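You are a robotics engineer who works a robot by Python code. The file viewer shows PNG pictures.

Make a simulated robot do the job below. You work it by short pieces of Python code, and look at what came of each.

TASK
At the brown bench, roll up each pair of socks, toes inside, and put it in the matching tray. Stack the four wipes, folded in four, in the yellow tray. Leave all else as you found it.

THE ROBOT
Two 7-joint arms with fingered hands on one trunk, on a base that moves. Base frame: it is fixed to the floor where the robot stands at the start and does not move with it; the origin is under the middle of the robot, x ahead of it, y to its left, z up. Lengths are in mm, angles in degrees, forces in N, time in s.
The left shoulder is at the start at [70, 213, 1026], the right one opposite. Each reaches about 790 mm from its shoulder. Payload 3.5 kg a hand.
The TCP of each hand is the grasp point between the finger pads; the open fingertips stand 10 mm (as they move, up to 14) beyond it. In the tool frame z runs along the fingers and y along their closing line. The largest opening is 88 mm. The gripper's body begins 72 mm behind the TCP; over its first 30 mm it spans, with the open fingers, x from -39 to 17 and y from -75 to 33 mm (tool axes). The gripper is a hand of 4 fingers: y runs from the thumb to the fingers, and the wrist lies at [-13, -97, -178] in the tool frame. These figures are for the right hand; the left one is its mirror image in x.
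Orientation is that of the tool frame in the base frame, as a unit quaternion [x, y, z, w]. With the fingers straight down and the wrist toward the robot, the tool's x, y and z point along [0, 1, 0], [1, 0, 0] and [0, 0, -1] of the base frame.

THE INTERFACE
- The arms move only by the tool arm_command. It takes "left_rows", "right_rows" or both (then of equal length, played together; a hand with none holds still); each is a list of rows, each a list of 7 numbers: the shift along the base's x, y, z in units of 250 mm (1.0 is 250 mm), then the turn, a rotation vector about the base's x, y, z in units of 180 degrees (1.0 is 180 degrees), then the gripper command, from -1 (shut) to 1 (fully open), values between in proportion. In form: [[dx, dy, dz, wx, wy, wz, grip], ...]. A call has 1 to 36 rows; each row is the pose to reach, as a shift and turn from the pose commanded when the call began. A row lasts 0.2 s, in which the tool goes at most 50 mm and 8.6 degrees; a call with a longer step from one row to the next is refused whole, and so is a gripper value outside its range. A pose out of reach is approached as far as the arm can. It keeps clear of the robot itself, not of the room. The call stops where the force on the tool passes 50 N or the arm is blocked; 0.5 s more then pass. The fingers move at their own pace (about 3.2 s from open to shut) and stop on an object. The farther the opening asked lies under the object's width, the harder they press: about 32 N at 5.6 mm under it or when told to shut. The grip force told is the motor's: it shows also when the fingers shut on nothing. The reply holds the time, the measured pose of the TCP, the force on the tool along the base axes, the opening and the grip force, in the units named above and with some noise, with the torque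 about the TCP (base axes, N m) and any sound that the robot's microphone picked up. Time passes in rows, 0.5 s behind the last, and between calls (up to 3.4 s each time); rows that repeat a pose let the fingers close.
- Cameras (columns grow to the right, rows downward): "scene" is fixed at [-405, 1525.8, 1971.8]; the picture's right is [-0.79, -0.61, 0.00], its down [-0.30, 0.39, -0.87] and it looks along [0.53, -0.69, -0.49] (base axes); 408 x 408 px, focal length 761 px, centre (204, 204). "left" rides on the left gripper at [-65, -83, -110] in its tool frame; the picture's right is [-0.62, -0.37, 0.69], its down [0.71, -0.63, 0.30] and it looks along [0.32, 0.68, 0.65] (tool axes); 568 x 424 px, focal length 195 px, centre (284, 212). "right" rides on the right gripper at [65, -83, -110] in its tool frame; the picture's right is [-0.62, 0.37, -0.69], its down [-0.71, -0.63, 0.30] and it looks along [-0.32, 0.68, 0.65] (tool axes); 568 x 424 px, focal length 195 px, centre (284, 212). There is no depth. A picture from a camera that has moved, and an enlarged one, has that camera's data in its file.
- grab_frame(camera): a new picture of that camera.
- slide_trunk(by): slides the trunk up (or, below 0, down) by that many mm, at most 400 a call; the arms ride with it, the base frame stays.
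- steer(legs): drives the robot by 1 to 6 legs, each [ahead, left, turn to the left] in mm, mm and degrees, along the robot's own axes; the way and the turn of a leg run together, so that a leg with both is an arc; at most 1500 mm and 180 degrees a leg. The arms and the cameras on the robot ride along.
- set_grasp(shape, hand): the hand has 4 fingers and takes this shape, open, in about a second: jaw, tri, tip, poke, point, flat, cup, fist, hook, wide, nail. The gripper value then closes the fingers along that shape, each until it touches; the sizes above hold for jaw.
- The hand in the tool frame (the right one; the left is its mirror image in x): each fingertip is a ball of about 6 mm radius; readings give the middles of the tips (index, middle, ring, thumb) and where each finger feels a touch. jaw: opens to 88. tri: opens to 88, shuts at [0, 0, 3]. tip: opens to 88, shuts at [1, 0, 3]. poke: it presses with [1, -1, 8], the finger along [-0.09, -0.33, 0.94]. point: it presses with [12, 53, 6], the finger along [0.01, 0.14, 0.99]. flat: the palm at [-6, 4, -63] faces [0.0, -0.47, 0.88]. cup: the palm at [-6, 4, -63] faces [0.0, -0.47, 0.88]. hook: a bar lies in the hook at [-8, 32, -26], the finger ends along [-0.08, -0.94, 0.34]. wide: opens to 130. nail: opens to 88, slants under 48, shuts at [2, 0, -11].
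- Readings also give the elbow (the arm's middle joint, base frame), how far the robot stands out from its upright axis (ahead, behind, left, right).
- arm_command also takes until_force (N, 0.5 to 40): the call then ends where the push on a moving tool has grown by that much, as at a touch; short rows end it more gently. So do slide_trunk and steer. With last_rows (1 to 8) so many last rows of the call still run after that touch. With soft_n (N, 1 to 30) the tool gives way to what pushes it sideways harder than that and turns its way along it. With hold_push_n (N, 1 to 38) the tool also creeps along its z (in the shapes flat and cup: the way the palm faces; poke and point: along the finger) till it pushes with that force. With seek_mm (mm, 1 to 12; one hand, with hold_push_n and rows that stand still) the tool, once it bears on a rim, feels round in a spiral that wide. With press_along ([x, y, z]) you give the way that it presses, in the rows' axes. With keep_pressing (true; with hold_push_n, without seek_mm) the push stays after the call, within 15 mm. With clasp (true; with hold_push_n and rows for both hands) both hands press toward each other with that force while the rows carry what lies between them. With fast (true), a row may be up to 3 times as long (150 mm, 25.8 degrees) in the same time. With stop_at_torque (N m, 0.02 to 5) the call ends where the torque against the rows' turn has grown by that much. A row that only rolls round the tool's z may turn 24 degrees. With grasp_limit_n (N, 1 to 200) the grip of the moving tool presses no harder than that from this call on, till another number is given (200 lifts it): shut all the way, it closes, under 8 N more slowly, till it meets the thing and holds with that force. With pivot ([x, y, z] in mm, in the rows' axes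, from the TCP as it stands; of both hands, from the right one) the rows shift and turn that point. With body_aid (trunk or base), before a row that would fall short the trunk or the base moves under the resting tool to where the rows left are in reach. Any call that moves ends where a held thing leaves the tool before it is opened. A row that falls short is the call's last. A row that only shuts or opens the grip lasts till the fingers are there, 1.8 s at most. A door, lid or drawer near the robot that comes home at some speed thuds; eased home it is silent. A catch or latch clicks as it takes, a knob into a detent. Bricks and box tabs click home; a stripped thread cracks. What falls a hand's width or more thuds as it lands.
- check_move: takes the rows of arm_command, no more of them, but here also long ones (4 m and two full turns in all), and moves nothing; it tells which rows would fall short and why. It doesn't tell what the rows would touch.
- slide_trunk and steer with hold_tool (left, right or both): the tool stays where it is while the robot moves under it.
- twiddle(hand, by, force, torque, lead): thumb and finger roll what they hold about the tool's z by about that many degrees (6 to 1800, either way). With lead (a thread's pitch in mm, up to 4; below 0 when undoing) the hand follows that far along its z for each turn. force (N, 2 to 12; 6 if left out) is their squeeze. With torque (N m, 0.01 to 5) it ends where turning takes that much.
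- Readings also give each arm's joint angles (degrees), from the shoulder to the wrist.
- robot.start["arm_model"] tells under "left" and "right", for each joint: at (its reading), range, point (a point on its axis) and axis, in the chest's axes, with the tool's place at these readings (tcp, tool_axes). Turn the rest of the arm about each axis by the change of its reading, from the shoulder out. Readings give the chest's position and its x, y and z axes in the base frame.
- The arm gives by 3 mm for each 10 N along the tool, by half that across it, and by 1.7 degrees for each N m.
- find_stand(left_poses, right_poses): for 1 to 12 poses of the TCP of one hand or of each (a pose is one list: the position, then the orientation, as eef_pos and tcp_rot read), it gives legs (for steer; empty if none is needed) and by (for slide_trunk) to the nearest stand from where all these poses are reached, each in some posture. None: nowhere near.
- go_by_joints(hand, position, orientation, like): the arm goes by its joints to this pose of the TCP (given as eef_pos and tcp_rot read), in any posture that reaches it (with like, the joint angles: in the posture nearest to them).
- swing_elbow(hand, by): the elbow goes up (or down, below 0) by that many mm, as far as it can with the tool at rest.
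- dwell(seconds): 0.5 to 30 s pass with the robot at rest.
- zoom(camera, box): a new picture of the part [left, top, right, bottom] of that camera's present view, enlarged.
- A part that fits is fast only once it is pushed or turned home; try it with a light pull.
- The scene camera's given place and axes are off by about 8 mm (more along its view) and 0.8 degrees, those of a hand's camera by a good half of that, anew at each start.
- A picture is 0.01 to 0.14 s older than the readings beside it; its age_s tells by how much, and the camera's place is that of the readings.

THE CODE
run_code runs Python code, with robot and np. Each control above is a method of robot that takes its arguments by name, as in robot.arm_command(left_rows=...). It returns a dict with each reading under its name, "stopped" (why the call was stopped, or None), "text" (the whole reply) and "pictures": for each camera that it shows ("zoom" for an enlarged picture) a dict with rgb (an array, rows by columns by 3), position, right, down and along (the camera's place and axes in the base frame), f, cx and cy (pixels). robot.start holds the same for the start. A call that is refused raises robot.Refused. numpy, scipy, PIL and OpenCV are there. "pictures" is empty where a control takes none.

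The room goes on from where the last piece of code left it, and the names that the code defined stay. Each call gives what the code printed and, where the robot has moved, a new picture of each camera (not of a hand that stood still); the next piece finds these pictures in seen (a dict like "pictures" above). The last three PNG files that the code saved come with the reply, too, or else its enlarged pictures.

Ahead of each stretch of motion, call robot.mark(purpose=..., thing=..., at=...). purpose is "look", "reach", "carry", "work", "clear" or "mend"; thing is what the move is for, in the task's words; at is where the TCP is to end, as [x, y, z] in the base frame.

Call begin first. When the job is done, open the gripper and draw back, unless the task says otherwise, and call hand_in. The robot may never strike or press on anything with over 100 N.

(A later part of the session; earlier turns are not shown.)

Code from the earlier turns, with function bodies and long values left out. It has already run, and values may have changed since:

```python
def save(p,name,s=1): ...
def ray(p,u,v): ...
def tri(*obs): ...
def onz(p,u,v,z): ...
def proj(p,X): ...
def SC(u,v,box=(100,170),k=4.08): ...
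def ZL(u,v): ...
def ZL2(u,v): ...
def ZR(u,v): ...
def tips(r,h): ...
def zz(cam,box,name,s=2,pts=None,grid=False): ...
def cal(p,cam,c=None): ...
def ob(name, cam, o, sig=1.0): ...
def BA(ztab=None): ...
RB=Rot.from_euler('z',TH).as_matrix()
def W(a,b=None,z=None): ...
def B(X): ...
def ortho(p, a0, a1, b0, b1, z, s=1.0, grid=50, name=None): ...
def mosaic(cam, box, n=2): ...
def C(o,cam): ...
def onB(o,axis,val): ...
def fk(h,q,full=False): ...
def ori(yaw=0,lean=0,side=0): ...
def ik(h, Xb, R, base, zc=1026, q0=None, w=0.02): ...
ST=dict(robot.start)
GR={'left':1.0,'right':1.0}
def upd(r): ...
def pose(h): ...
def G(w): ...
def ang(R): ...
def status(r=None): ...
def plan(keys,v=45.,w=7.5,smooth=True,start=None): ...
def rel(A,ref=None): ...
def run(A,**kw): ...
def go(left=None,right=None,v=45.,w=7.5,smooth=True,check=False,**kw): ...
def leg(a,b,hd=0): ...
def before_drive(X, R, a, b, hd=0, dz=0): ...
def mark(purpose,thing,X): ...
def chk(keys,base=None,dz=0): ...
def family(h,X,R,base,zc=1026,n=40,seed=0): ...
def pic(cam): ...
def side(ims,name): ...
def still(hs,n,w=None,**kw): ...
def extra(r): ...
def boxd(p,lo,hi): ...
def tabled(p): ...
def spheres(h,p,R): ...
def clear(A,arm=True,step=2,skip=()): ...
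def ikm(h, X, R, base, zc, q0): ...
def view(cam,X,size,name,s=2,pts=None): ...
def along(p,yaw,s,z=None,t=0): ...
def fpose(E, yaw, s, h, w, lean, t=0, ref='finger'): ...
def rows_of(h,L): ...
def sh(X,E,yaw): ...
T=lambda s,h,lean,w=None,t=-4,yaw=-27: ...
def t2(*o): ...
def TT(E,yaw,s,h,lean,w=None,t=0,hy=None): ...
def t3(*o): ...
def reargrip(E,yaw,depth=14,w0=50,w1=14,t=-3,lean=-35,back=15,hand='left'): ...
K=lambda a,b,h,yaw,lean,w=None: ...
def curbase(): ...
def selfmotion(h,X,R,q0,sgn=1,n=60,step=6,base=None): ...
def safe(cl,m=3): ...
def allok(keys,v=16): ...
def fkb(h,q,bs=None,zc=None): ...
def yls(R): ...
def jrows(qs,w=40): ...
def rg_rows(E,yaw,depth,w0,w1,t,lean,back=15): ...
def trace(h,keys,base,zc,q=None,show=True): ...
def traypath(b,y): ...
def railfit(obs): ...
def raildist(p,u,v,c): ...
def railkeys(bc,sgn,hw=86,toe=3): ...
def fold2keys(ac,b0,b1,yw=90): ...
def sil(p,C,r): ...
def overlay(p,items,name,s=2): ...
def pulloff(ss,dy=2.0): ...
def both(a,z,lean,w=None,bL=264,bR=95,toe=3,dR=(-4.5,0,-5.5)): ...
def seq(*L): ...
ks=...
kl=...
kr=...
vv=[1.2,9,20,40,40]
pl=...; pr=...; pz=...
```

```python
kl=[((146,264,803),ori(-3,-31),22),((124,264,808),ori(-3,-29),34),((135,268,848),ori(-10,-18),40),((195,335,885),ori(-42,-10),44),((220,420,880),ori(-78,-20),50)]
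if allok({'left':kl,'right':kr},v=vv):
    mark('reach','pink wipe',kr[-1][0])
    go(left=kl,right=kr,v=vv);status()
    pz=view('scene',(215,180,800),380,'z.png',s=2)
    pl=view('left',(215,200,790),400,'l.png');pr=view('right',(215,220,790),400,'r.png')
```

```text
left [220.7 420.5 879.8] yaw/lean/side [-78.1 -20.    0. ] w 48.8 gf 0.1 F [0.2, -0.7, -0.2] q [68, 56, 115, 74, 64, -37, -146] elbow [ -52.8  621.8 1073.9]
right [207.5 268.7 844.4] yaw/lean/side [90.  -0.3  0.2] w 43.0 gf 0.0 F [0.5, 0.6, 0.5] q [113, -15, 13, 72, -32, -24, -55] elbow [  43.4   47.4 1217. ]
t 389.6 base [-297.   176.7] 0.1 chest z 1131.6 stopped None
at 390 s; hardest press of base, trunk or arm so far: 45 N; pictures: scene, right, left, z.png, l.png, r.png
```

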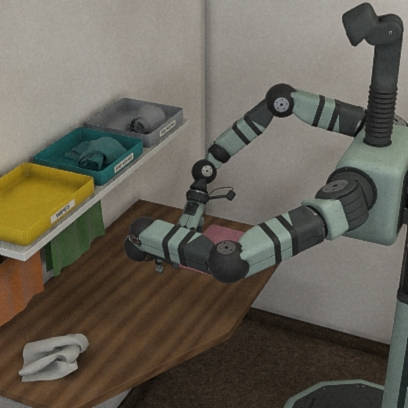

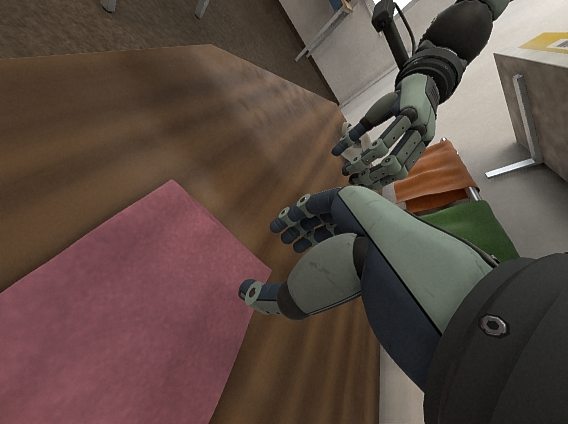

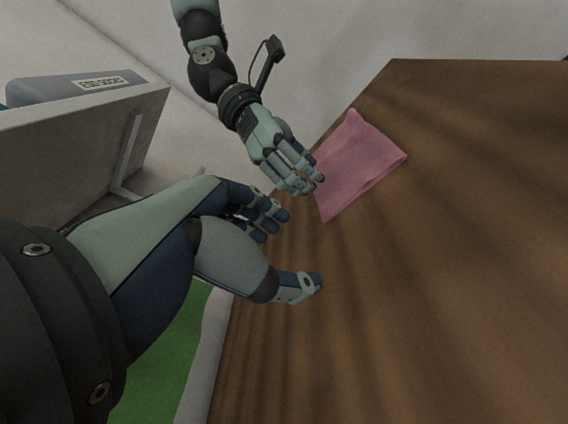

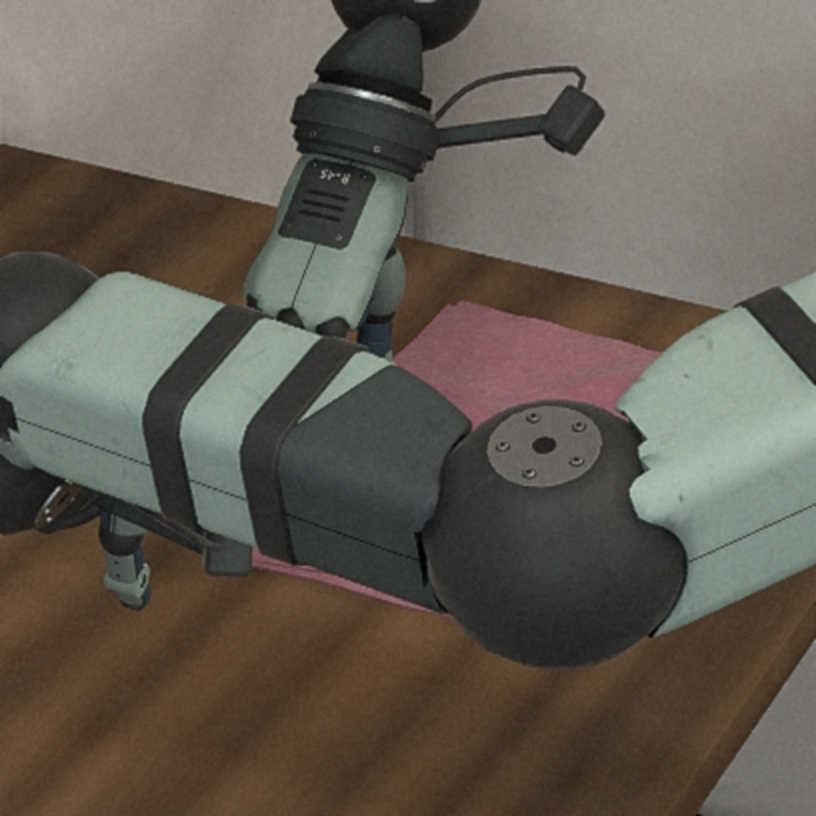

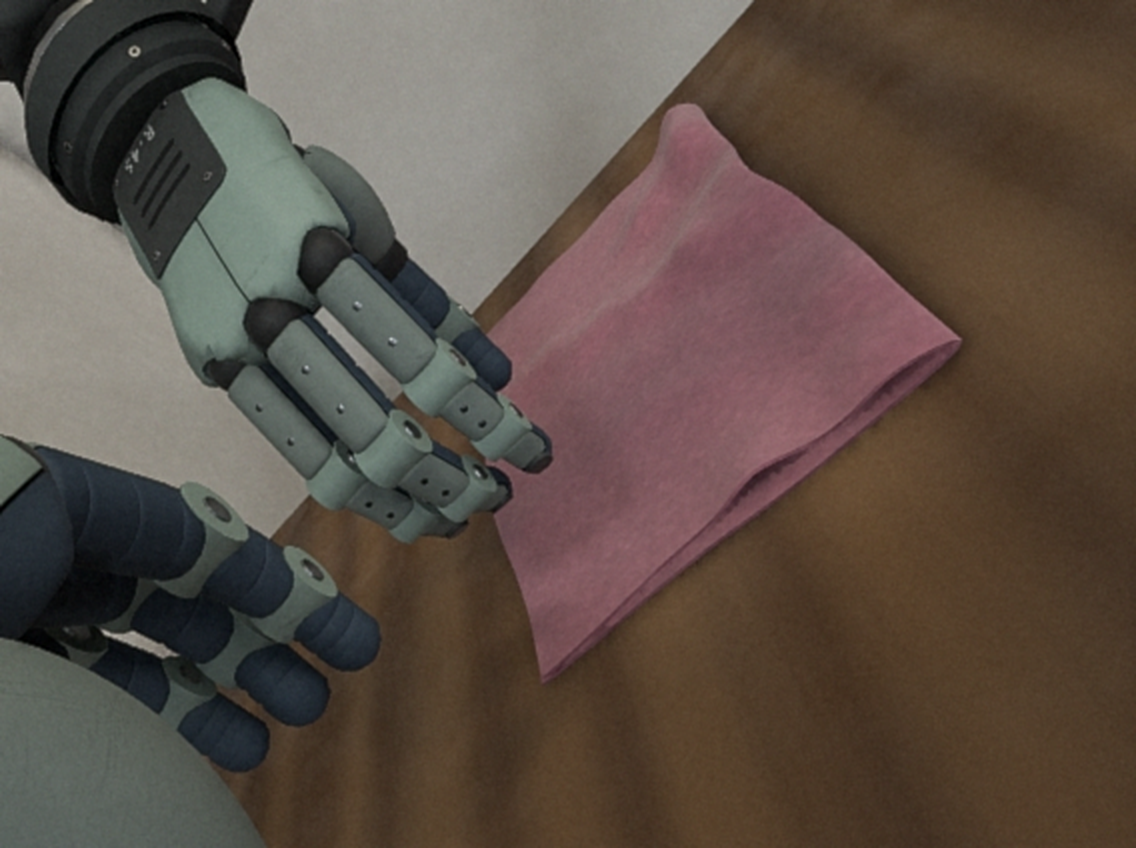

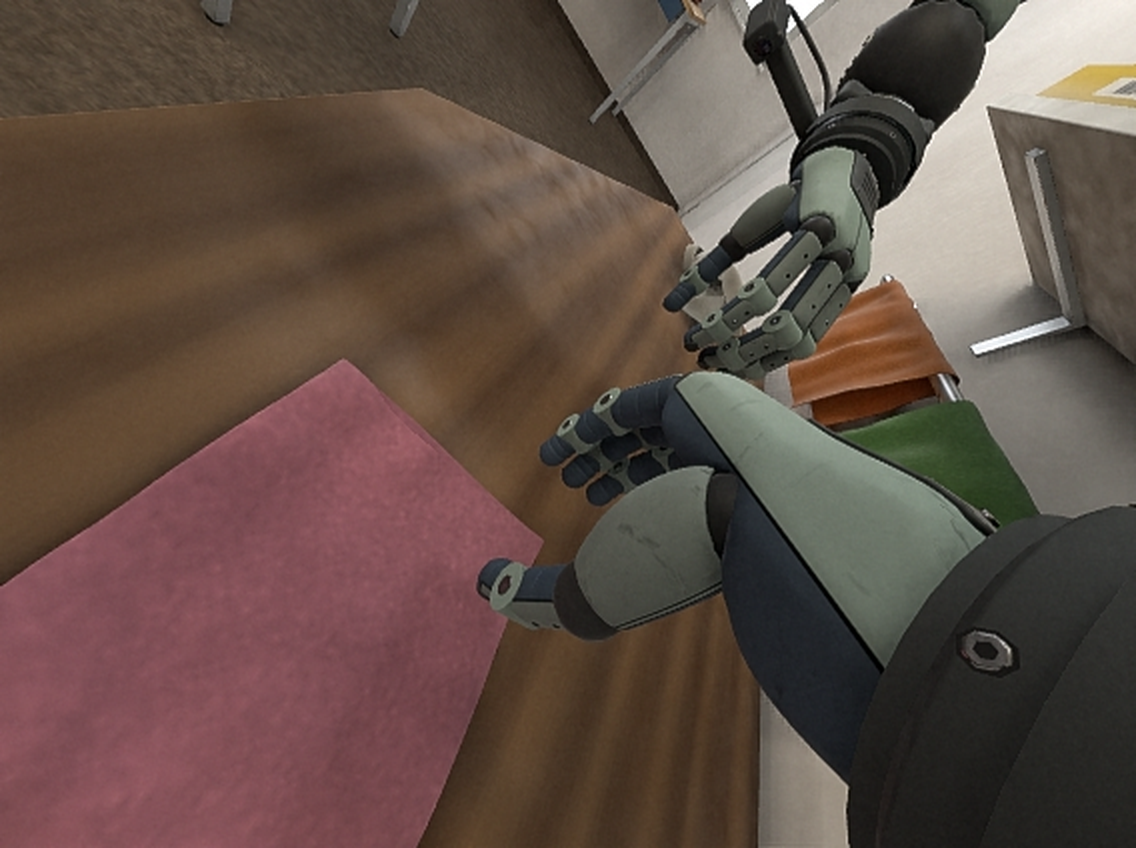

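```python
print('LF',t3((pl,962,342),(pr,345,360)),onB((pr,345/2,360/2),2,787))
print('LB',t3((pl,543,683),(pr,543,541)),onB((pr,543/2,541/2),2,783))
print('RB',onB((pz,462/2,302/2),2,782),onB((pz,448/2,306/2),2,784))
pl0=pic('left');pr0=pic('right')
side([ortho(pl,100,320,30,330,784,2,25),ortho(pr0,100,320,30,330,784,2,25)],'o.png')
```

```text
LF (array([115.9, 296. , 783.7]), [0.7, 0.7]) [117.1 294.  787. ]
LB (array([253.7, 300.1, 781.9]), [1.7, 1.7]) [251.  298.8 783. ]
RB [246.4  51.9 782. ] [249.7  61.2 784. ]
at 390 s; hardest press of base, trunk or arm so far: 45 N; pictures: o.png
```

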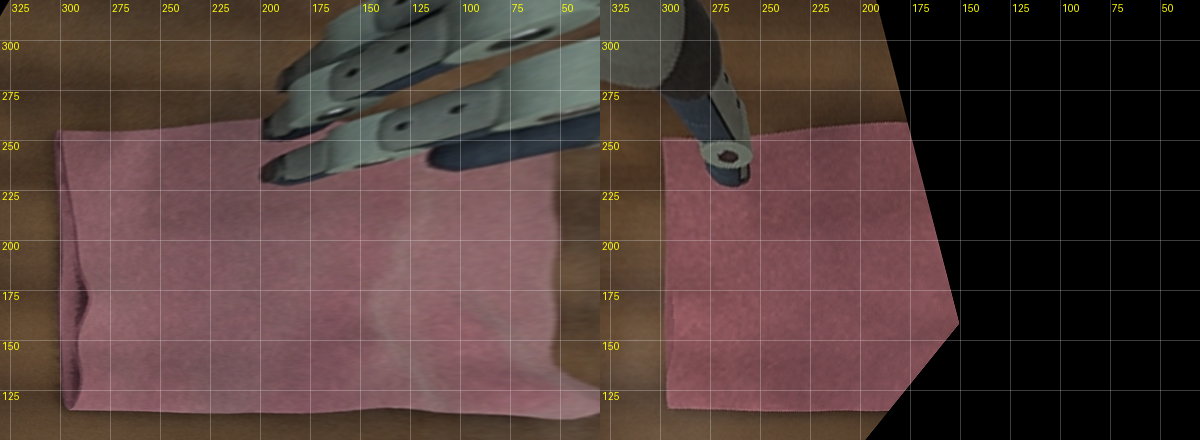

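```python
def edgepinch(h,dirb,w0,push=3,lim=8,n=None,wend=4):
    # close while the TCP follows, so that one jaw stays put; dirb = bench direction the TCP moves in
    n=n or int(np.ceil((w0-wend)/5));d=RB@np.array(dirb,float);rows=[[0,0,0,0,0,0,G(w0)]]*3
    for i in range(1,n+1):
        w=w0+(wend-w0)*i/n;rows.append([*(d*(w0-w)/2/250).tolist(),0,0,0,G(w)])
    rows+=[rows[-1][:6]+[-1]]*2
    r=upd(robot.arm_command(**{h+'_rows':rows},hold_push_n=push,grasp_limit_n=lim));GR[h]=-1
    if r['stopped']: print('STOP',r['stopped'])
    return r
kr=[((184,282,815),ori(90,4),32),((180,285,797),ori(90,5),32)]
if allok({'right':kr},v=14):
    mark('reach','pink wipe',kr[-1][0])
    go(right=kr,v=[16,9]);status();print(B(tips(ST,'right')))
    r=edgepinch('right',(0,-1,0),32);status();extra(r);print(B(tips(ST,'right')))
    pl=view('left',(185,270,790),220,'l.png');pr=view('right',(185,270,790),220,'r.png')
```

```text
left [220.8 420.8 879.5] yaw/lean/side [-78.1 -19.9  -0.1] w 48.8 gf 0.0 F [0.4, -0.6, -0.5] q [68, 56, 115, 74, 64, -37, -146] elbow [ -53.   622.  1073.1]
right [180.2 284.2 797.4] yaw/lean/side [90.   5.1 -0.4] w 32.9 gf 0.0 F [0.6, 0.5, 0.3] q [109, -15, 24, 75, -12, -21, -65] elbow [  46.8   52.7 1195.9]
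t 391.6 base [-297.   176.7] 0.1 chest z 1130.5 stopped None
[[175.3 305.9 792.7]
 [189.1 305.4 792.5]
 [202.8 305.8 795.2]
 [179.5 261.9 797.6]]
left [220.7 420.6 879.6] yaw/lean/side [-78.1 -20.    0. ] w 48.8 gf 0.0 F [0.3, -0.6, -0.4] q [68, 56, 115, 74, 64, -37, -146] elbow [ -53.   622.  1073.1]
right [180.3 269.2 791. ] yaw/lean/side [90.   5.1 -0.4] w 0.0 gf 8.3 F [0.7, 0.6, 1.7] q [108, -14, 23, 77, -13, -20, -66] elbow [  50.    44.8 1194.9]
t 394.5 base [-297.   176.7] 0.1 chest z 1130.5 stopped None
left_mean force: [0.31, -0.55, -0.47] | right_mean force: [0.67, 0.75, 0.5] | right joints allow a turn about the tool's z of: [60.0, -50.0] | hardest press of base, trunk or arm so far: 45 N | stops so far: 1
[[173.8 272.3 786.4]
 [189.2 267.6 787.4]
 [203.4 267.8 790.7]
 [181.1 265.1 788.4]]
at 395 s; hardest press of base, trunk or arm so far: 45 N; pictures: scene, right, l.png, r.png
```

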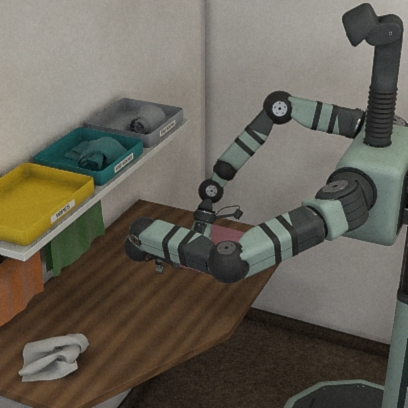

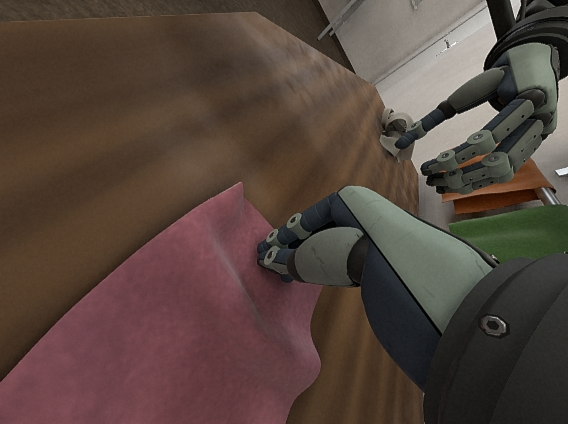

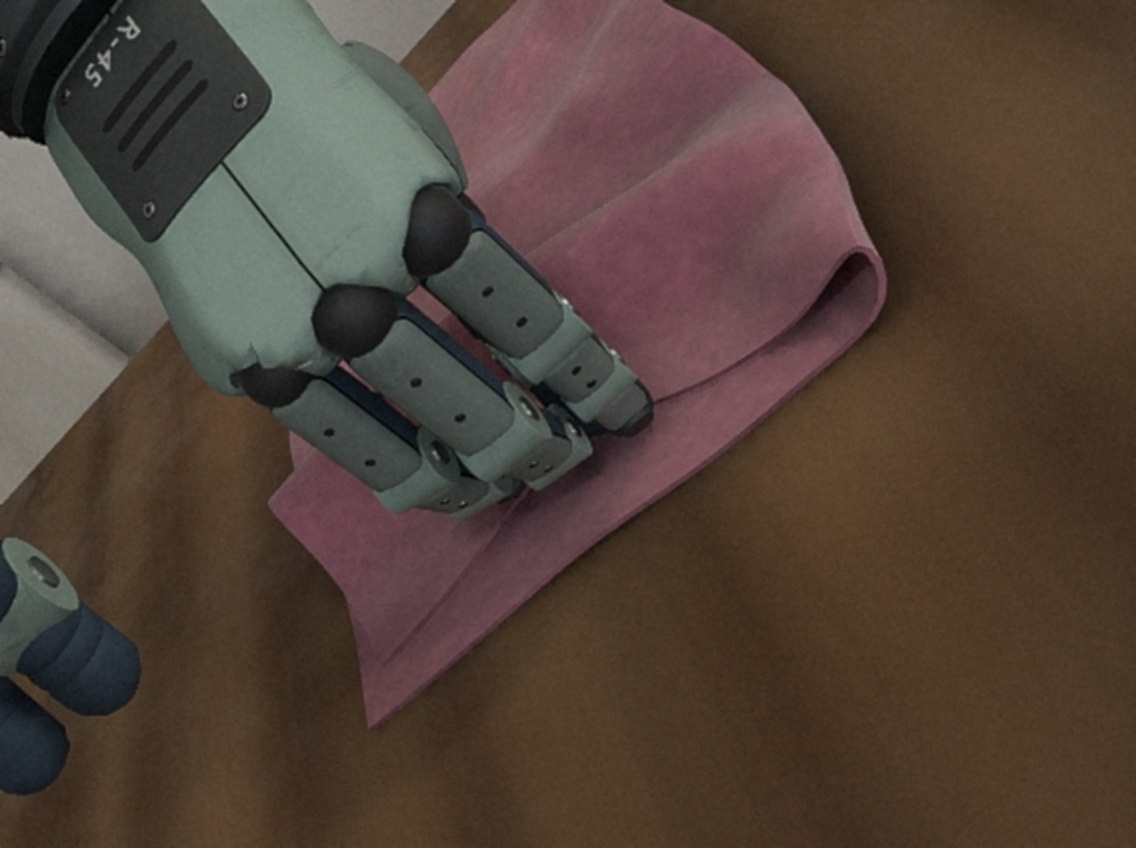

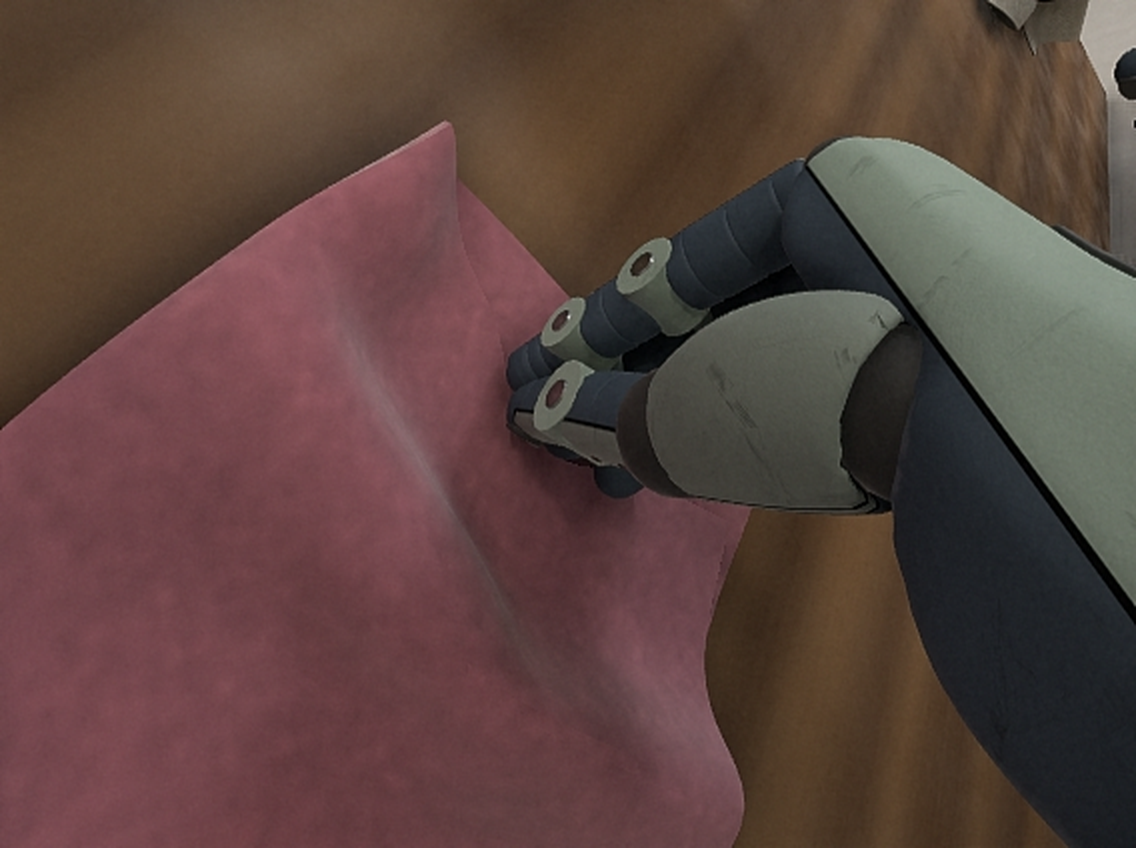

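```python
pl0=pic('left');pr0=pic('right')
side([ortho(pl,100,280,180,330,783,4,25),ortho(pr0,100,280,180,330,783,4,25)],'o.png')
print(ST['right_touch'] if 'right_touch' in ST else None)
pl6=view('left',(185,275,785),110,'l.png')
```

```text
[None, None, None, [0.1, -6.5, -0.8]]
at 395 s; hardest press of base, trunk or arm so far: 45 N; pictures: o.png, l.png
```

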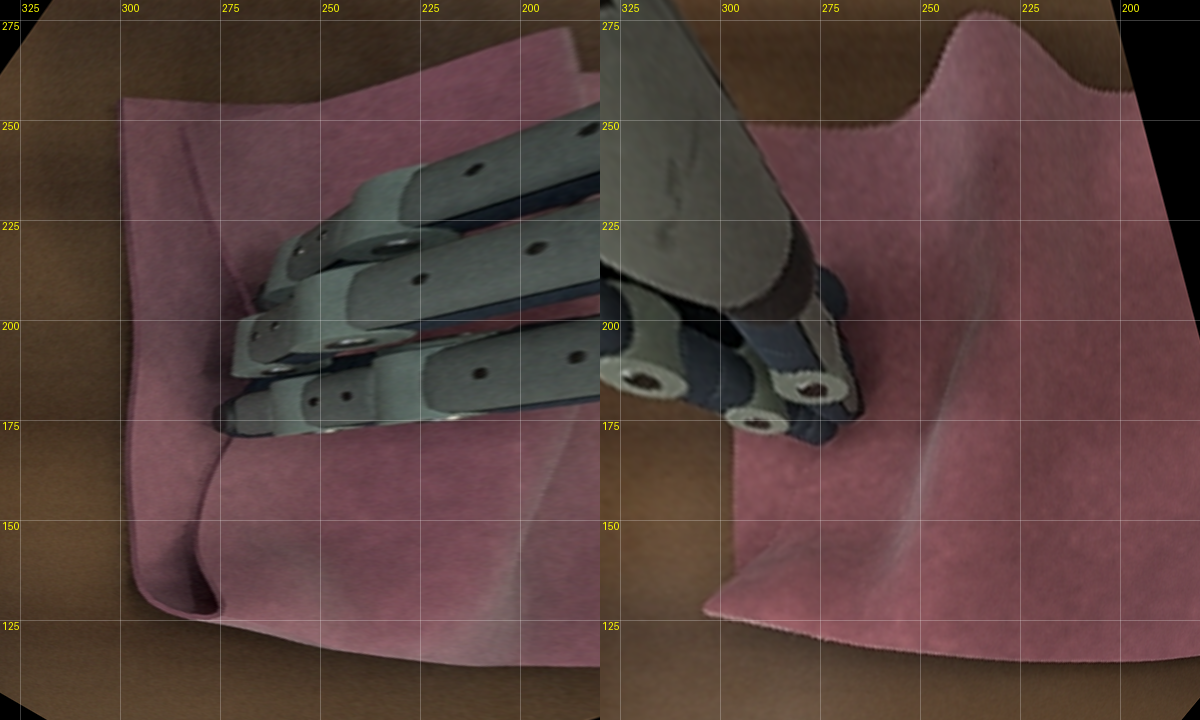

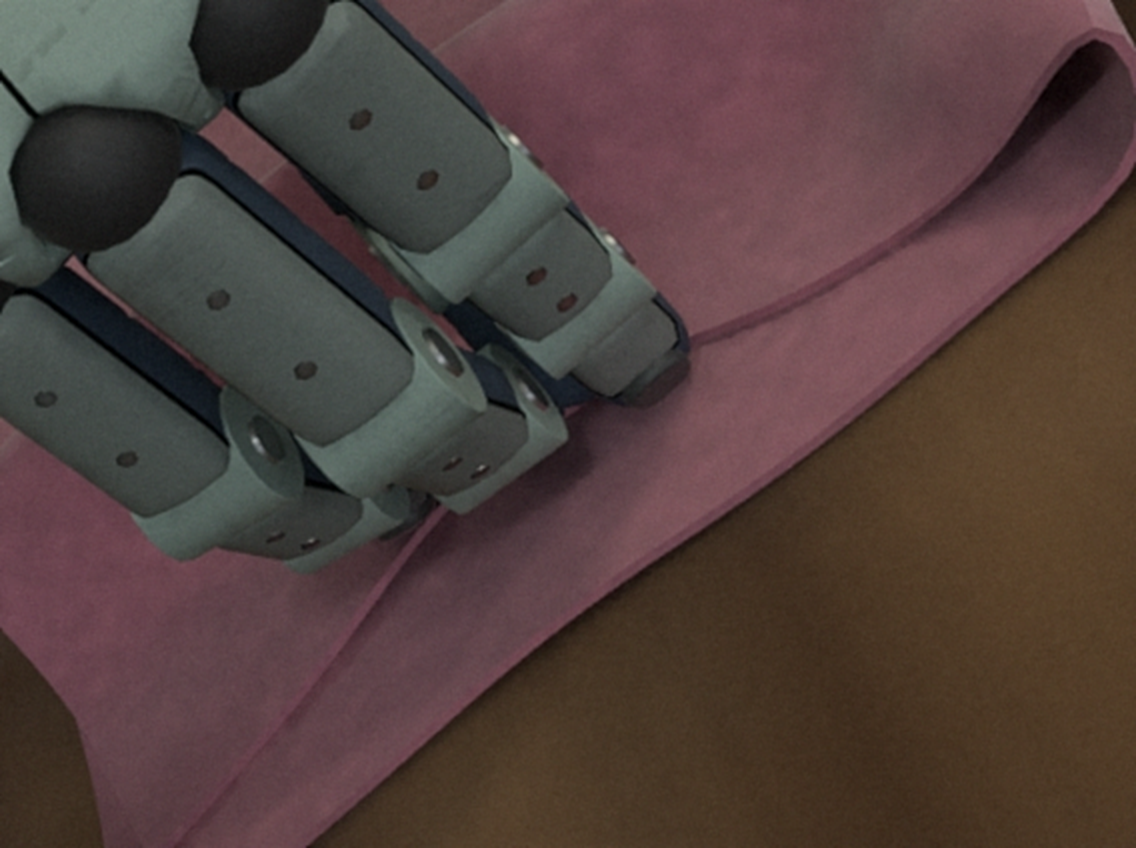

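```python
ZR0=779
def FP(a,bf,hf,w,lean,yaw=90,ref='finger'):
    # right hand at yaw 90: fingertip (or thumb) centre at b=bf, height hf over the bench
    th=np.radians(lean);k=1 if ref=='finger' else -1;r=w/2+6.3
    return ((a,bf-k*r*np.cos(th)+3*np.sin(th),ZR0+hf+k*r*np.sin(th)+3*np.cos(th)),ori(yaw,lean),w)
mark('mend','pink wipe',(180,285,791))
k1=[FP(180,264,16,8,13),FP(180,257,13,14,20),FP(180,257,10,14,20)]
k2=[FP(180,257+5.5*i,9.3,14+2*i,20-i*0.6) for i in range(1,7)]
k3=[FP(180,294,15,28,13),FP(180,306,13,34,8),FP(180,308,8,36,5)]
print(chk({'right':k1+k2+k3}))
r=run(rows_of('right',k1+k1[-1:]));status()
r=run(rows_of('right',k2),until_force=8);status()
pl=view('left',(185,270,790),220,'l.png');pr=view('right',(185,270,790),220,'r.png')
```

```text
every row is in reach
left [220.8 420.3 879.5] yaw/lean/side [-78.1 -19.9  -0.1] w 48.8 gf 0.0 F [0.1, -0.8, -0.4] q [68, 56, 115, 74, 64, -37, -146] elbow [ -52.9  621.8 1074.2]
right [179.7 245.5 796.2] yaw/lean/side [90.  20.3  0.3] w 11.9 gf 0.0 F [0.8, 0.1, 0.5] q [111, -18, 26, 74, 3, -30, -67] elbow [  38.3   68.9 1206. ]
t 395.8 base [-297.   176.7] 0.1 chest z 1131.7 stopped None
left [220.9 420.7 879.5] yaw/lean/side [-78.1 -19.9  -0.1] w 48.8 gf 0.1 F [0.1, -0.6, -0.4] q [68, 56, 115, 74, 64, -37, -146] elbow [ -52.9  621.8 1074.2]
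right [180.  273.  796.3] yaw/lean/side [90.1 16.2  0.3] w 25.4 gf 0.0 F [0.9, 0.0, 0.4] q [109, -19, 28, 71, 2, -29, -66] elbow [  40.    71.9 1197. ]
t 397.5 base [-297.   176.7] 0.1 chest z 1131.7 stopped None
at 397 s; hardest press of base, trunk or arm so far: 45 N; pictures: scene, right, l.png, r.png
```

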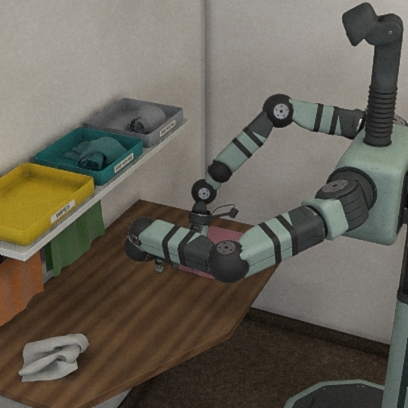

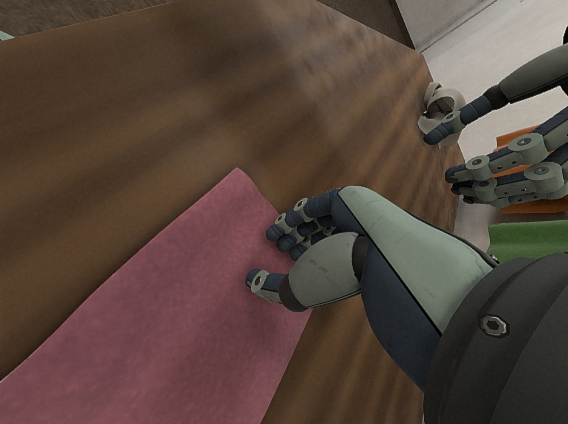

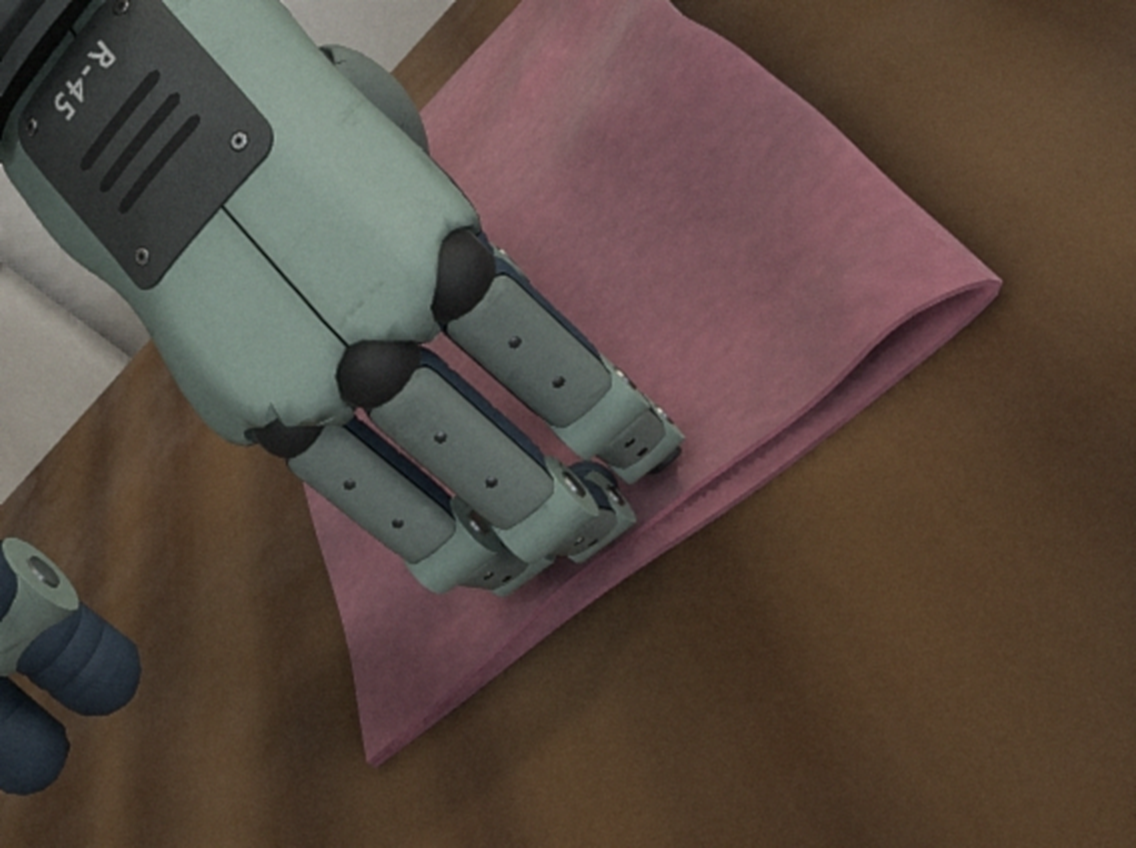

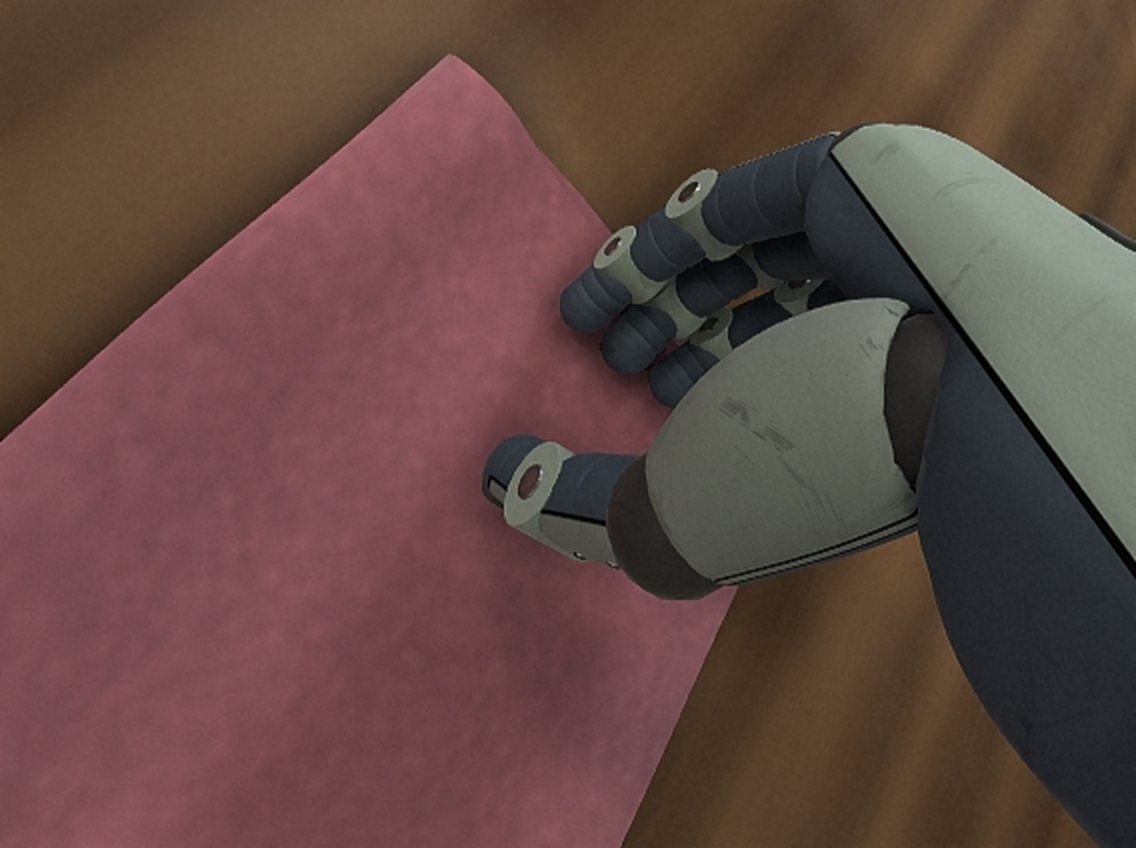

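```python
mark('reach','pink wipe',(180,284,789))
k3=[FP(180,296,13,29,12),FP(180,306,12,34,7),FP(180,308,8.5,36,4.5),FP(180,308,6,36,4.5),FP(180,308,4,36,4.5),FP(180,308,2,36,4.5),FP(180,308,0,36,4.5)]
ST['right_touch']=None
r=run(rows_of('right',k3),until_force=3.5);status();extra(r);print(B(tips(ST,'right')))
pl=view('left',(185,285,785),130,'l.png');pr=view('right',(185,280,790),130,'r.png')
```

```text
STOP: stopped in row 6 (right hand): the force on the tool changed by as much as was asked; the commanded pose now lies on the row's line, as far along as the tool got
left [220.8 420.5 879.5] yaw/lean/side [-78.1 -19.9  -0.1] w 48.8 gf 0.1 F [0.1, -0.6, -0.3] q [68, 56, 115, 74, 64, -37, -146] elbow [ -52.9  621.8 1074.2]
right [179.6 283.3 792. ] yaw/lean/side [90.   4.6 -0.3] w 34.9 gf 0.1 F [0.8, 0.9, 1.0] q [106, -11, 31, 75, -4, -21, -71] elbow [  54.    35.4 1185. ]
t 399.2 base [-297.   176.7] 0.1 chest z 1131.3 stopped stopped in row 6 (right hand): the force on the tool changed by as much as was asked; the commanded pose now lies on the row's line, as far along as the tool got
right joints allow a turn about the tool's z of: [100.0, -50.0] | hardest press of base, trunk or arm so far: 45 N | stops so far: 1 | stopped in row 6 (right hand): the force on the tool changed by as much as was asked; the commanded pose now lies on the row's line, as far along as the tool got
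[[174.5 306.9 786.8]
 [189.  307.3 786.9]
 [202.4 308.1 789.6]
 [179.6 258.5 791.5]]
at 399 s; hardest press of base, trunk or arm so far: 45 N; pictures: scene, right, l.png, r.png
```

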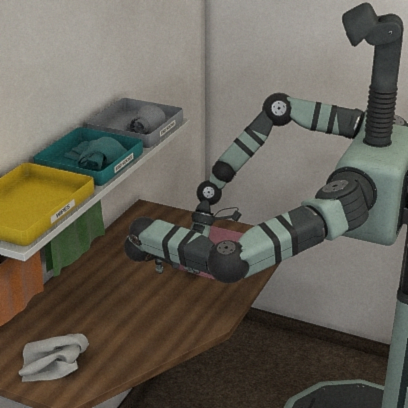

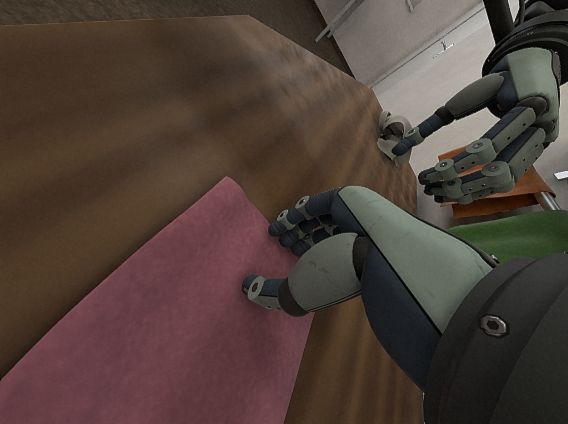

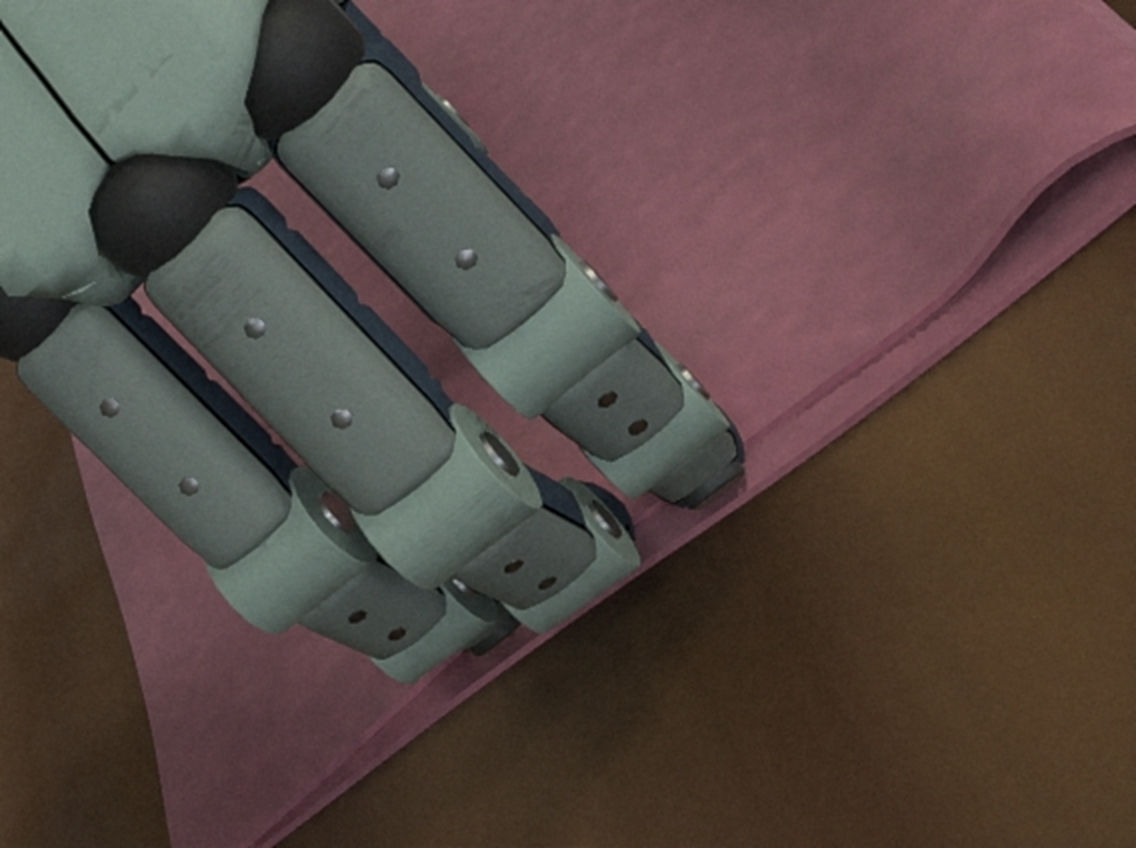

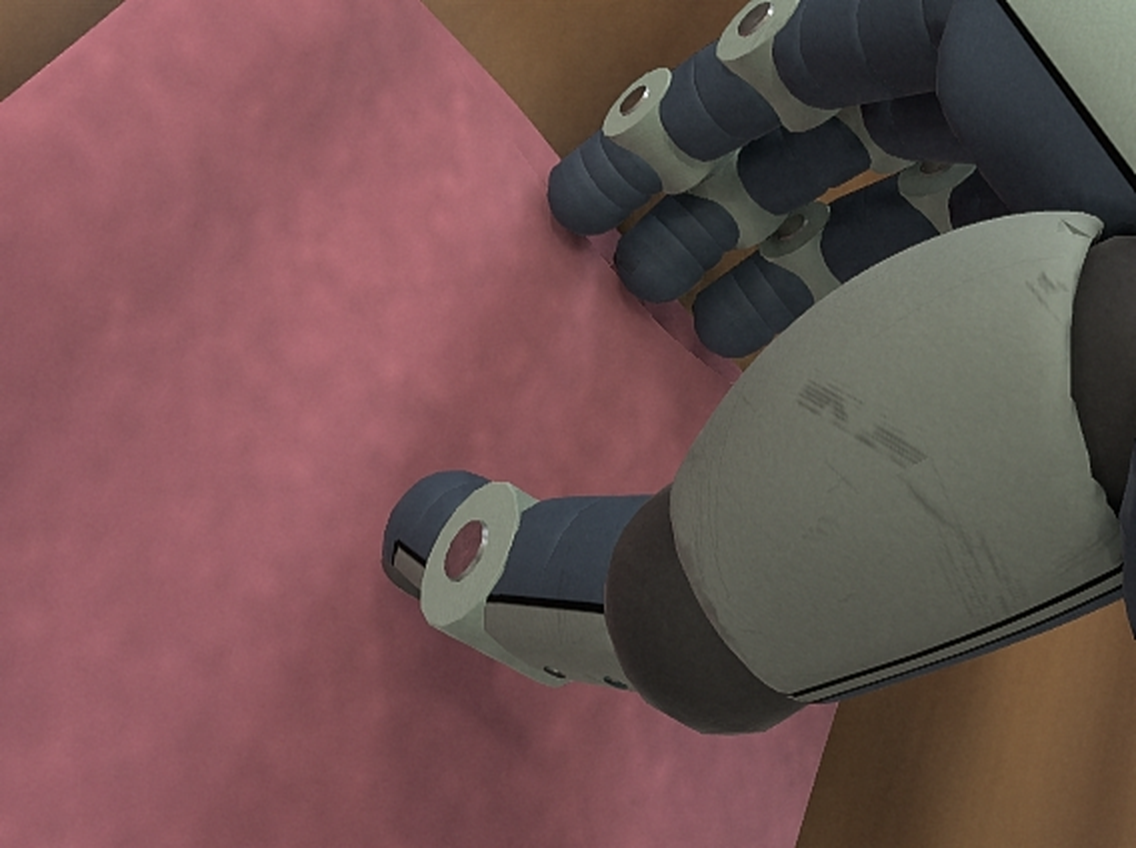

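```python
print(ST['right_wrist_torque'] if 'right_wrist_torque' in ST else [k for k in ST if k.startswith('right')])
ax=RB@np.array([1,0,0.])
p0,R0=pose('right');dR=(ori(90,1.5)*ori(90,4.6).inv()).as_rotvec()/np.pi
rows=[[0,0,-1.3/250,*dR.tolist(),G(35)]]*4
ST['right_touch']=None
r=upd(robot.arm_command(right_rows=rows,hold_push_n=5));status();extra(r);print(B(tips(ST,'right')))
print([l for l in r['text'].split('\n') if l.startswith('right_wrist') or l.startswith('right_contact')])
```

```text
[-0.06, 0.08, 0.05]
left [220.6 420.6 879.5] yaw/lean/side [-78.1 -20.    0. ] w 48.8 gf 0.1 F [0.3, -0.5, -0.4] q [68, 56, 115, 74, 64, -37, -146] elbow [ -52.9  621.8 1074.2]
right [179.8 283.9 790. ] yaw/lean/side [90.1  1.2 -0.1] w 34.9 gf 0.2 F [1.0, 0.6, 5.0] q [104, -9, 31, 76, -7, -20, -73] elbow [  57.7   25.5 1178. ]
t 400.5 base [-297.   176.6] 0.1 chest z 1131.4 stopped None
left_mean force: [0.25, -0.55, -0.43] | right_mean force: [0.52, 0.24, 3.86] | right joints allow a turn about the tool's z of: [100.0, -50.0] | hardest press of base, trunk or arm so far: 45 N | stops so far: 1
[[174.2 307.  786.6]
 [189.6 306.5 786.8]
 [203.  308.7 789.4]
 [179.9 259.2 788. ]]
['right_contact_force: [1.0, 0.6, 5.0]', 'right_wrist_torque: [-0.09, 0.04, 0.07]']
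at 400 s; hardest press of base, trunk or arm so far: 45 N; pictures: scene, right
```

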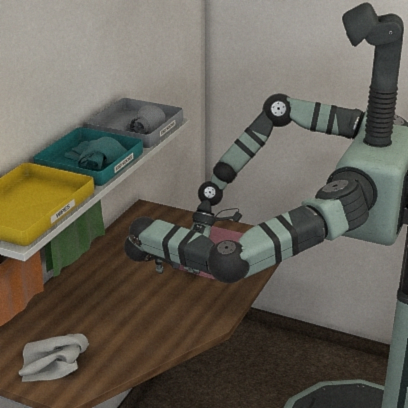

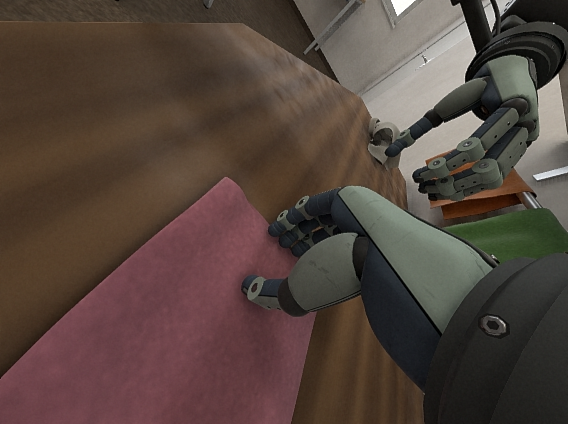

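```python
def sweep(h,dirb,w0,yaw,l0,l1,push=5,lim=8,wend=6,pre=0):
    n=int(np.ceil((w0-wend)/5));d=RB@np.array(dirb,float);rows=[[0,0,0,0,0,0,G(w0)]]*pre
    for i in range(1,n+1):
        w=w0+(wend-w0)*i/n;dR=(ori(yaw,l0+(l1-l0)*(i/n)**2)*ori(yaw,l0).inv()).as_rotvec()/np.pi
        rows.append([*(d*(w0-w)/2/250).tolist(),*dR.tolist(),G(w)])
    rows+=[rows[-1][:6]+[-1]]*2
    r=upd(robot.arm_command(**{h+'_rows':rows},hold_push_n=push,grasp_limit_n=lim));GR[h]=-1
    if r['stopped']: print('STOP',r['stopped'])
    return r
mark('work','pink wipe',(180,269,790))
r=sweep('right',(0,-1,0),35,90,1.3,4);status();extra(r);print(B(tips(ST,'right')))
pl=view('left',(185,275,790),200,'l.png');pr=view('right',(185,270,790),200,'r.png')
```

```text
left [220.6 420.7 879.6] yaw/lean/side [-78.1 -20.    0. ] w 48.8 gf 0.3 F [0.3, -0.5, -0.5] q [68, 56, 115, 74, 64, -37, -146] elbow [ -52.9  621.8 1074.2]
right [179.7 270.3 789. ] yaw/lean/side [90.1  3.7 -0.1] w 14.4 gf 7.6 F [0.6, 2.1, 4.7] q [106, -9, 30, 77, -6, -21, -73] elbow [  56.7   24.6 1185.2]
t 402.6 base [-297.   176.7] 0.1 chest z 1131.4 stopped None
left_mean force: [0.32, -0.49, -0.46] | right_mean force: [0.34, 2.13, 4.81] | right joints allow a turn about the tool's z of: [100.0, -50.0] | hardest press of base, trunk or arm so far: 45 N | stops so far: 1
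[[174.7 279.  786.5]
 [189.2 281.4 786.2]
 [202.5 279.3 788.2]
 [178.6 265.5 789.5]]
at 403 s; hardest press of base, trunk or arm so far: 45 N; pictures: scene, right, l.png, r.png
```

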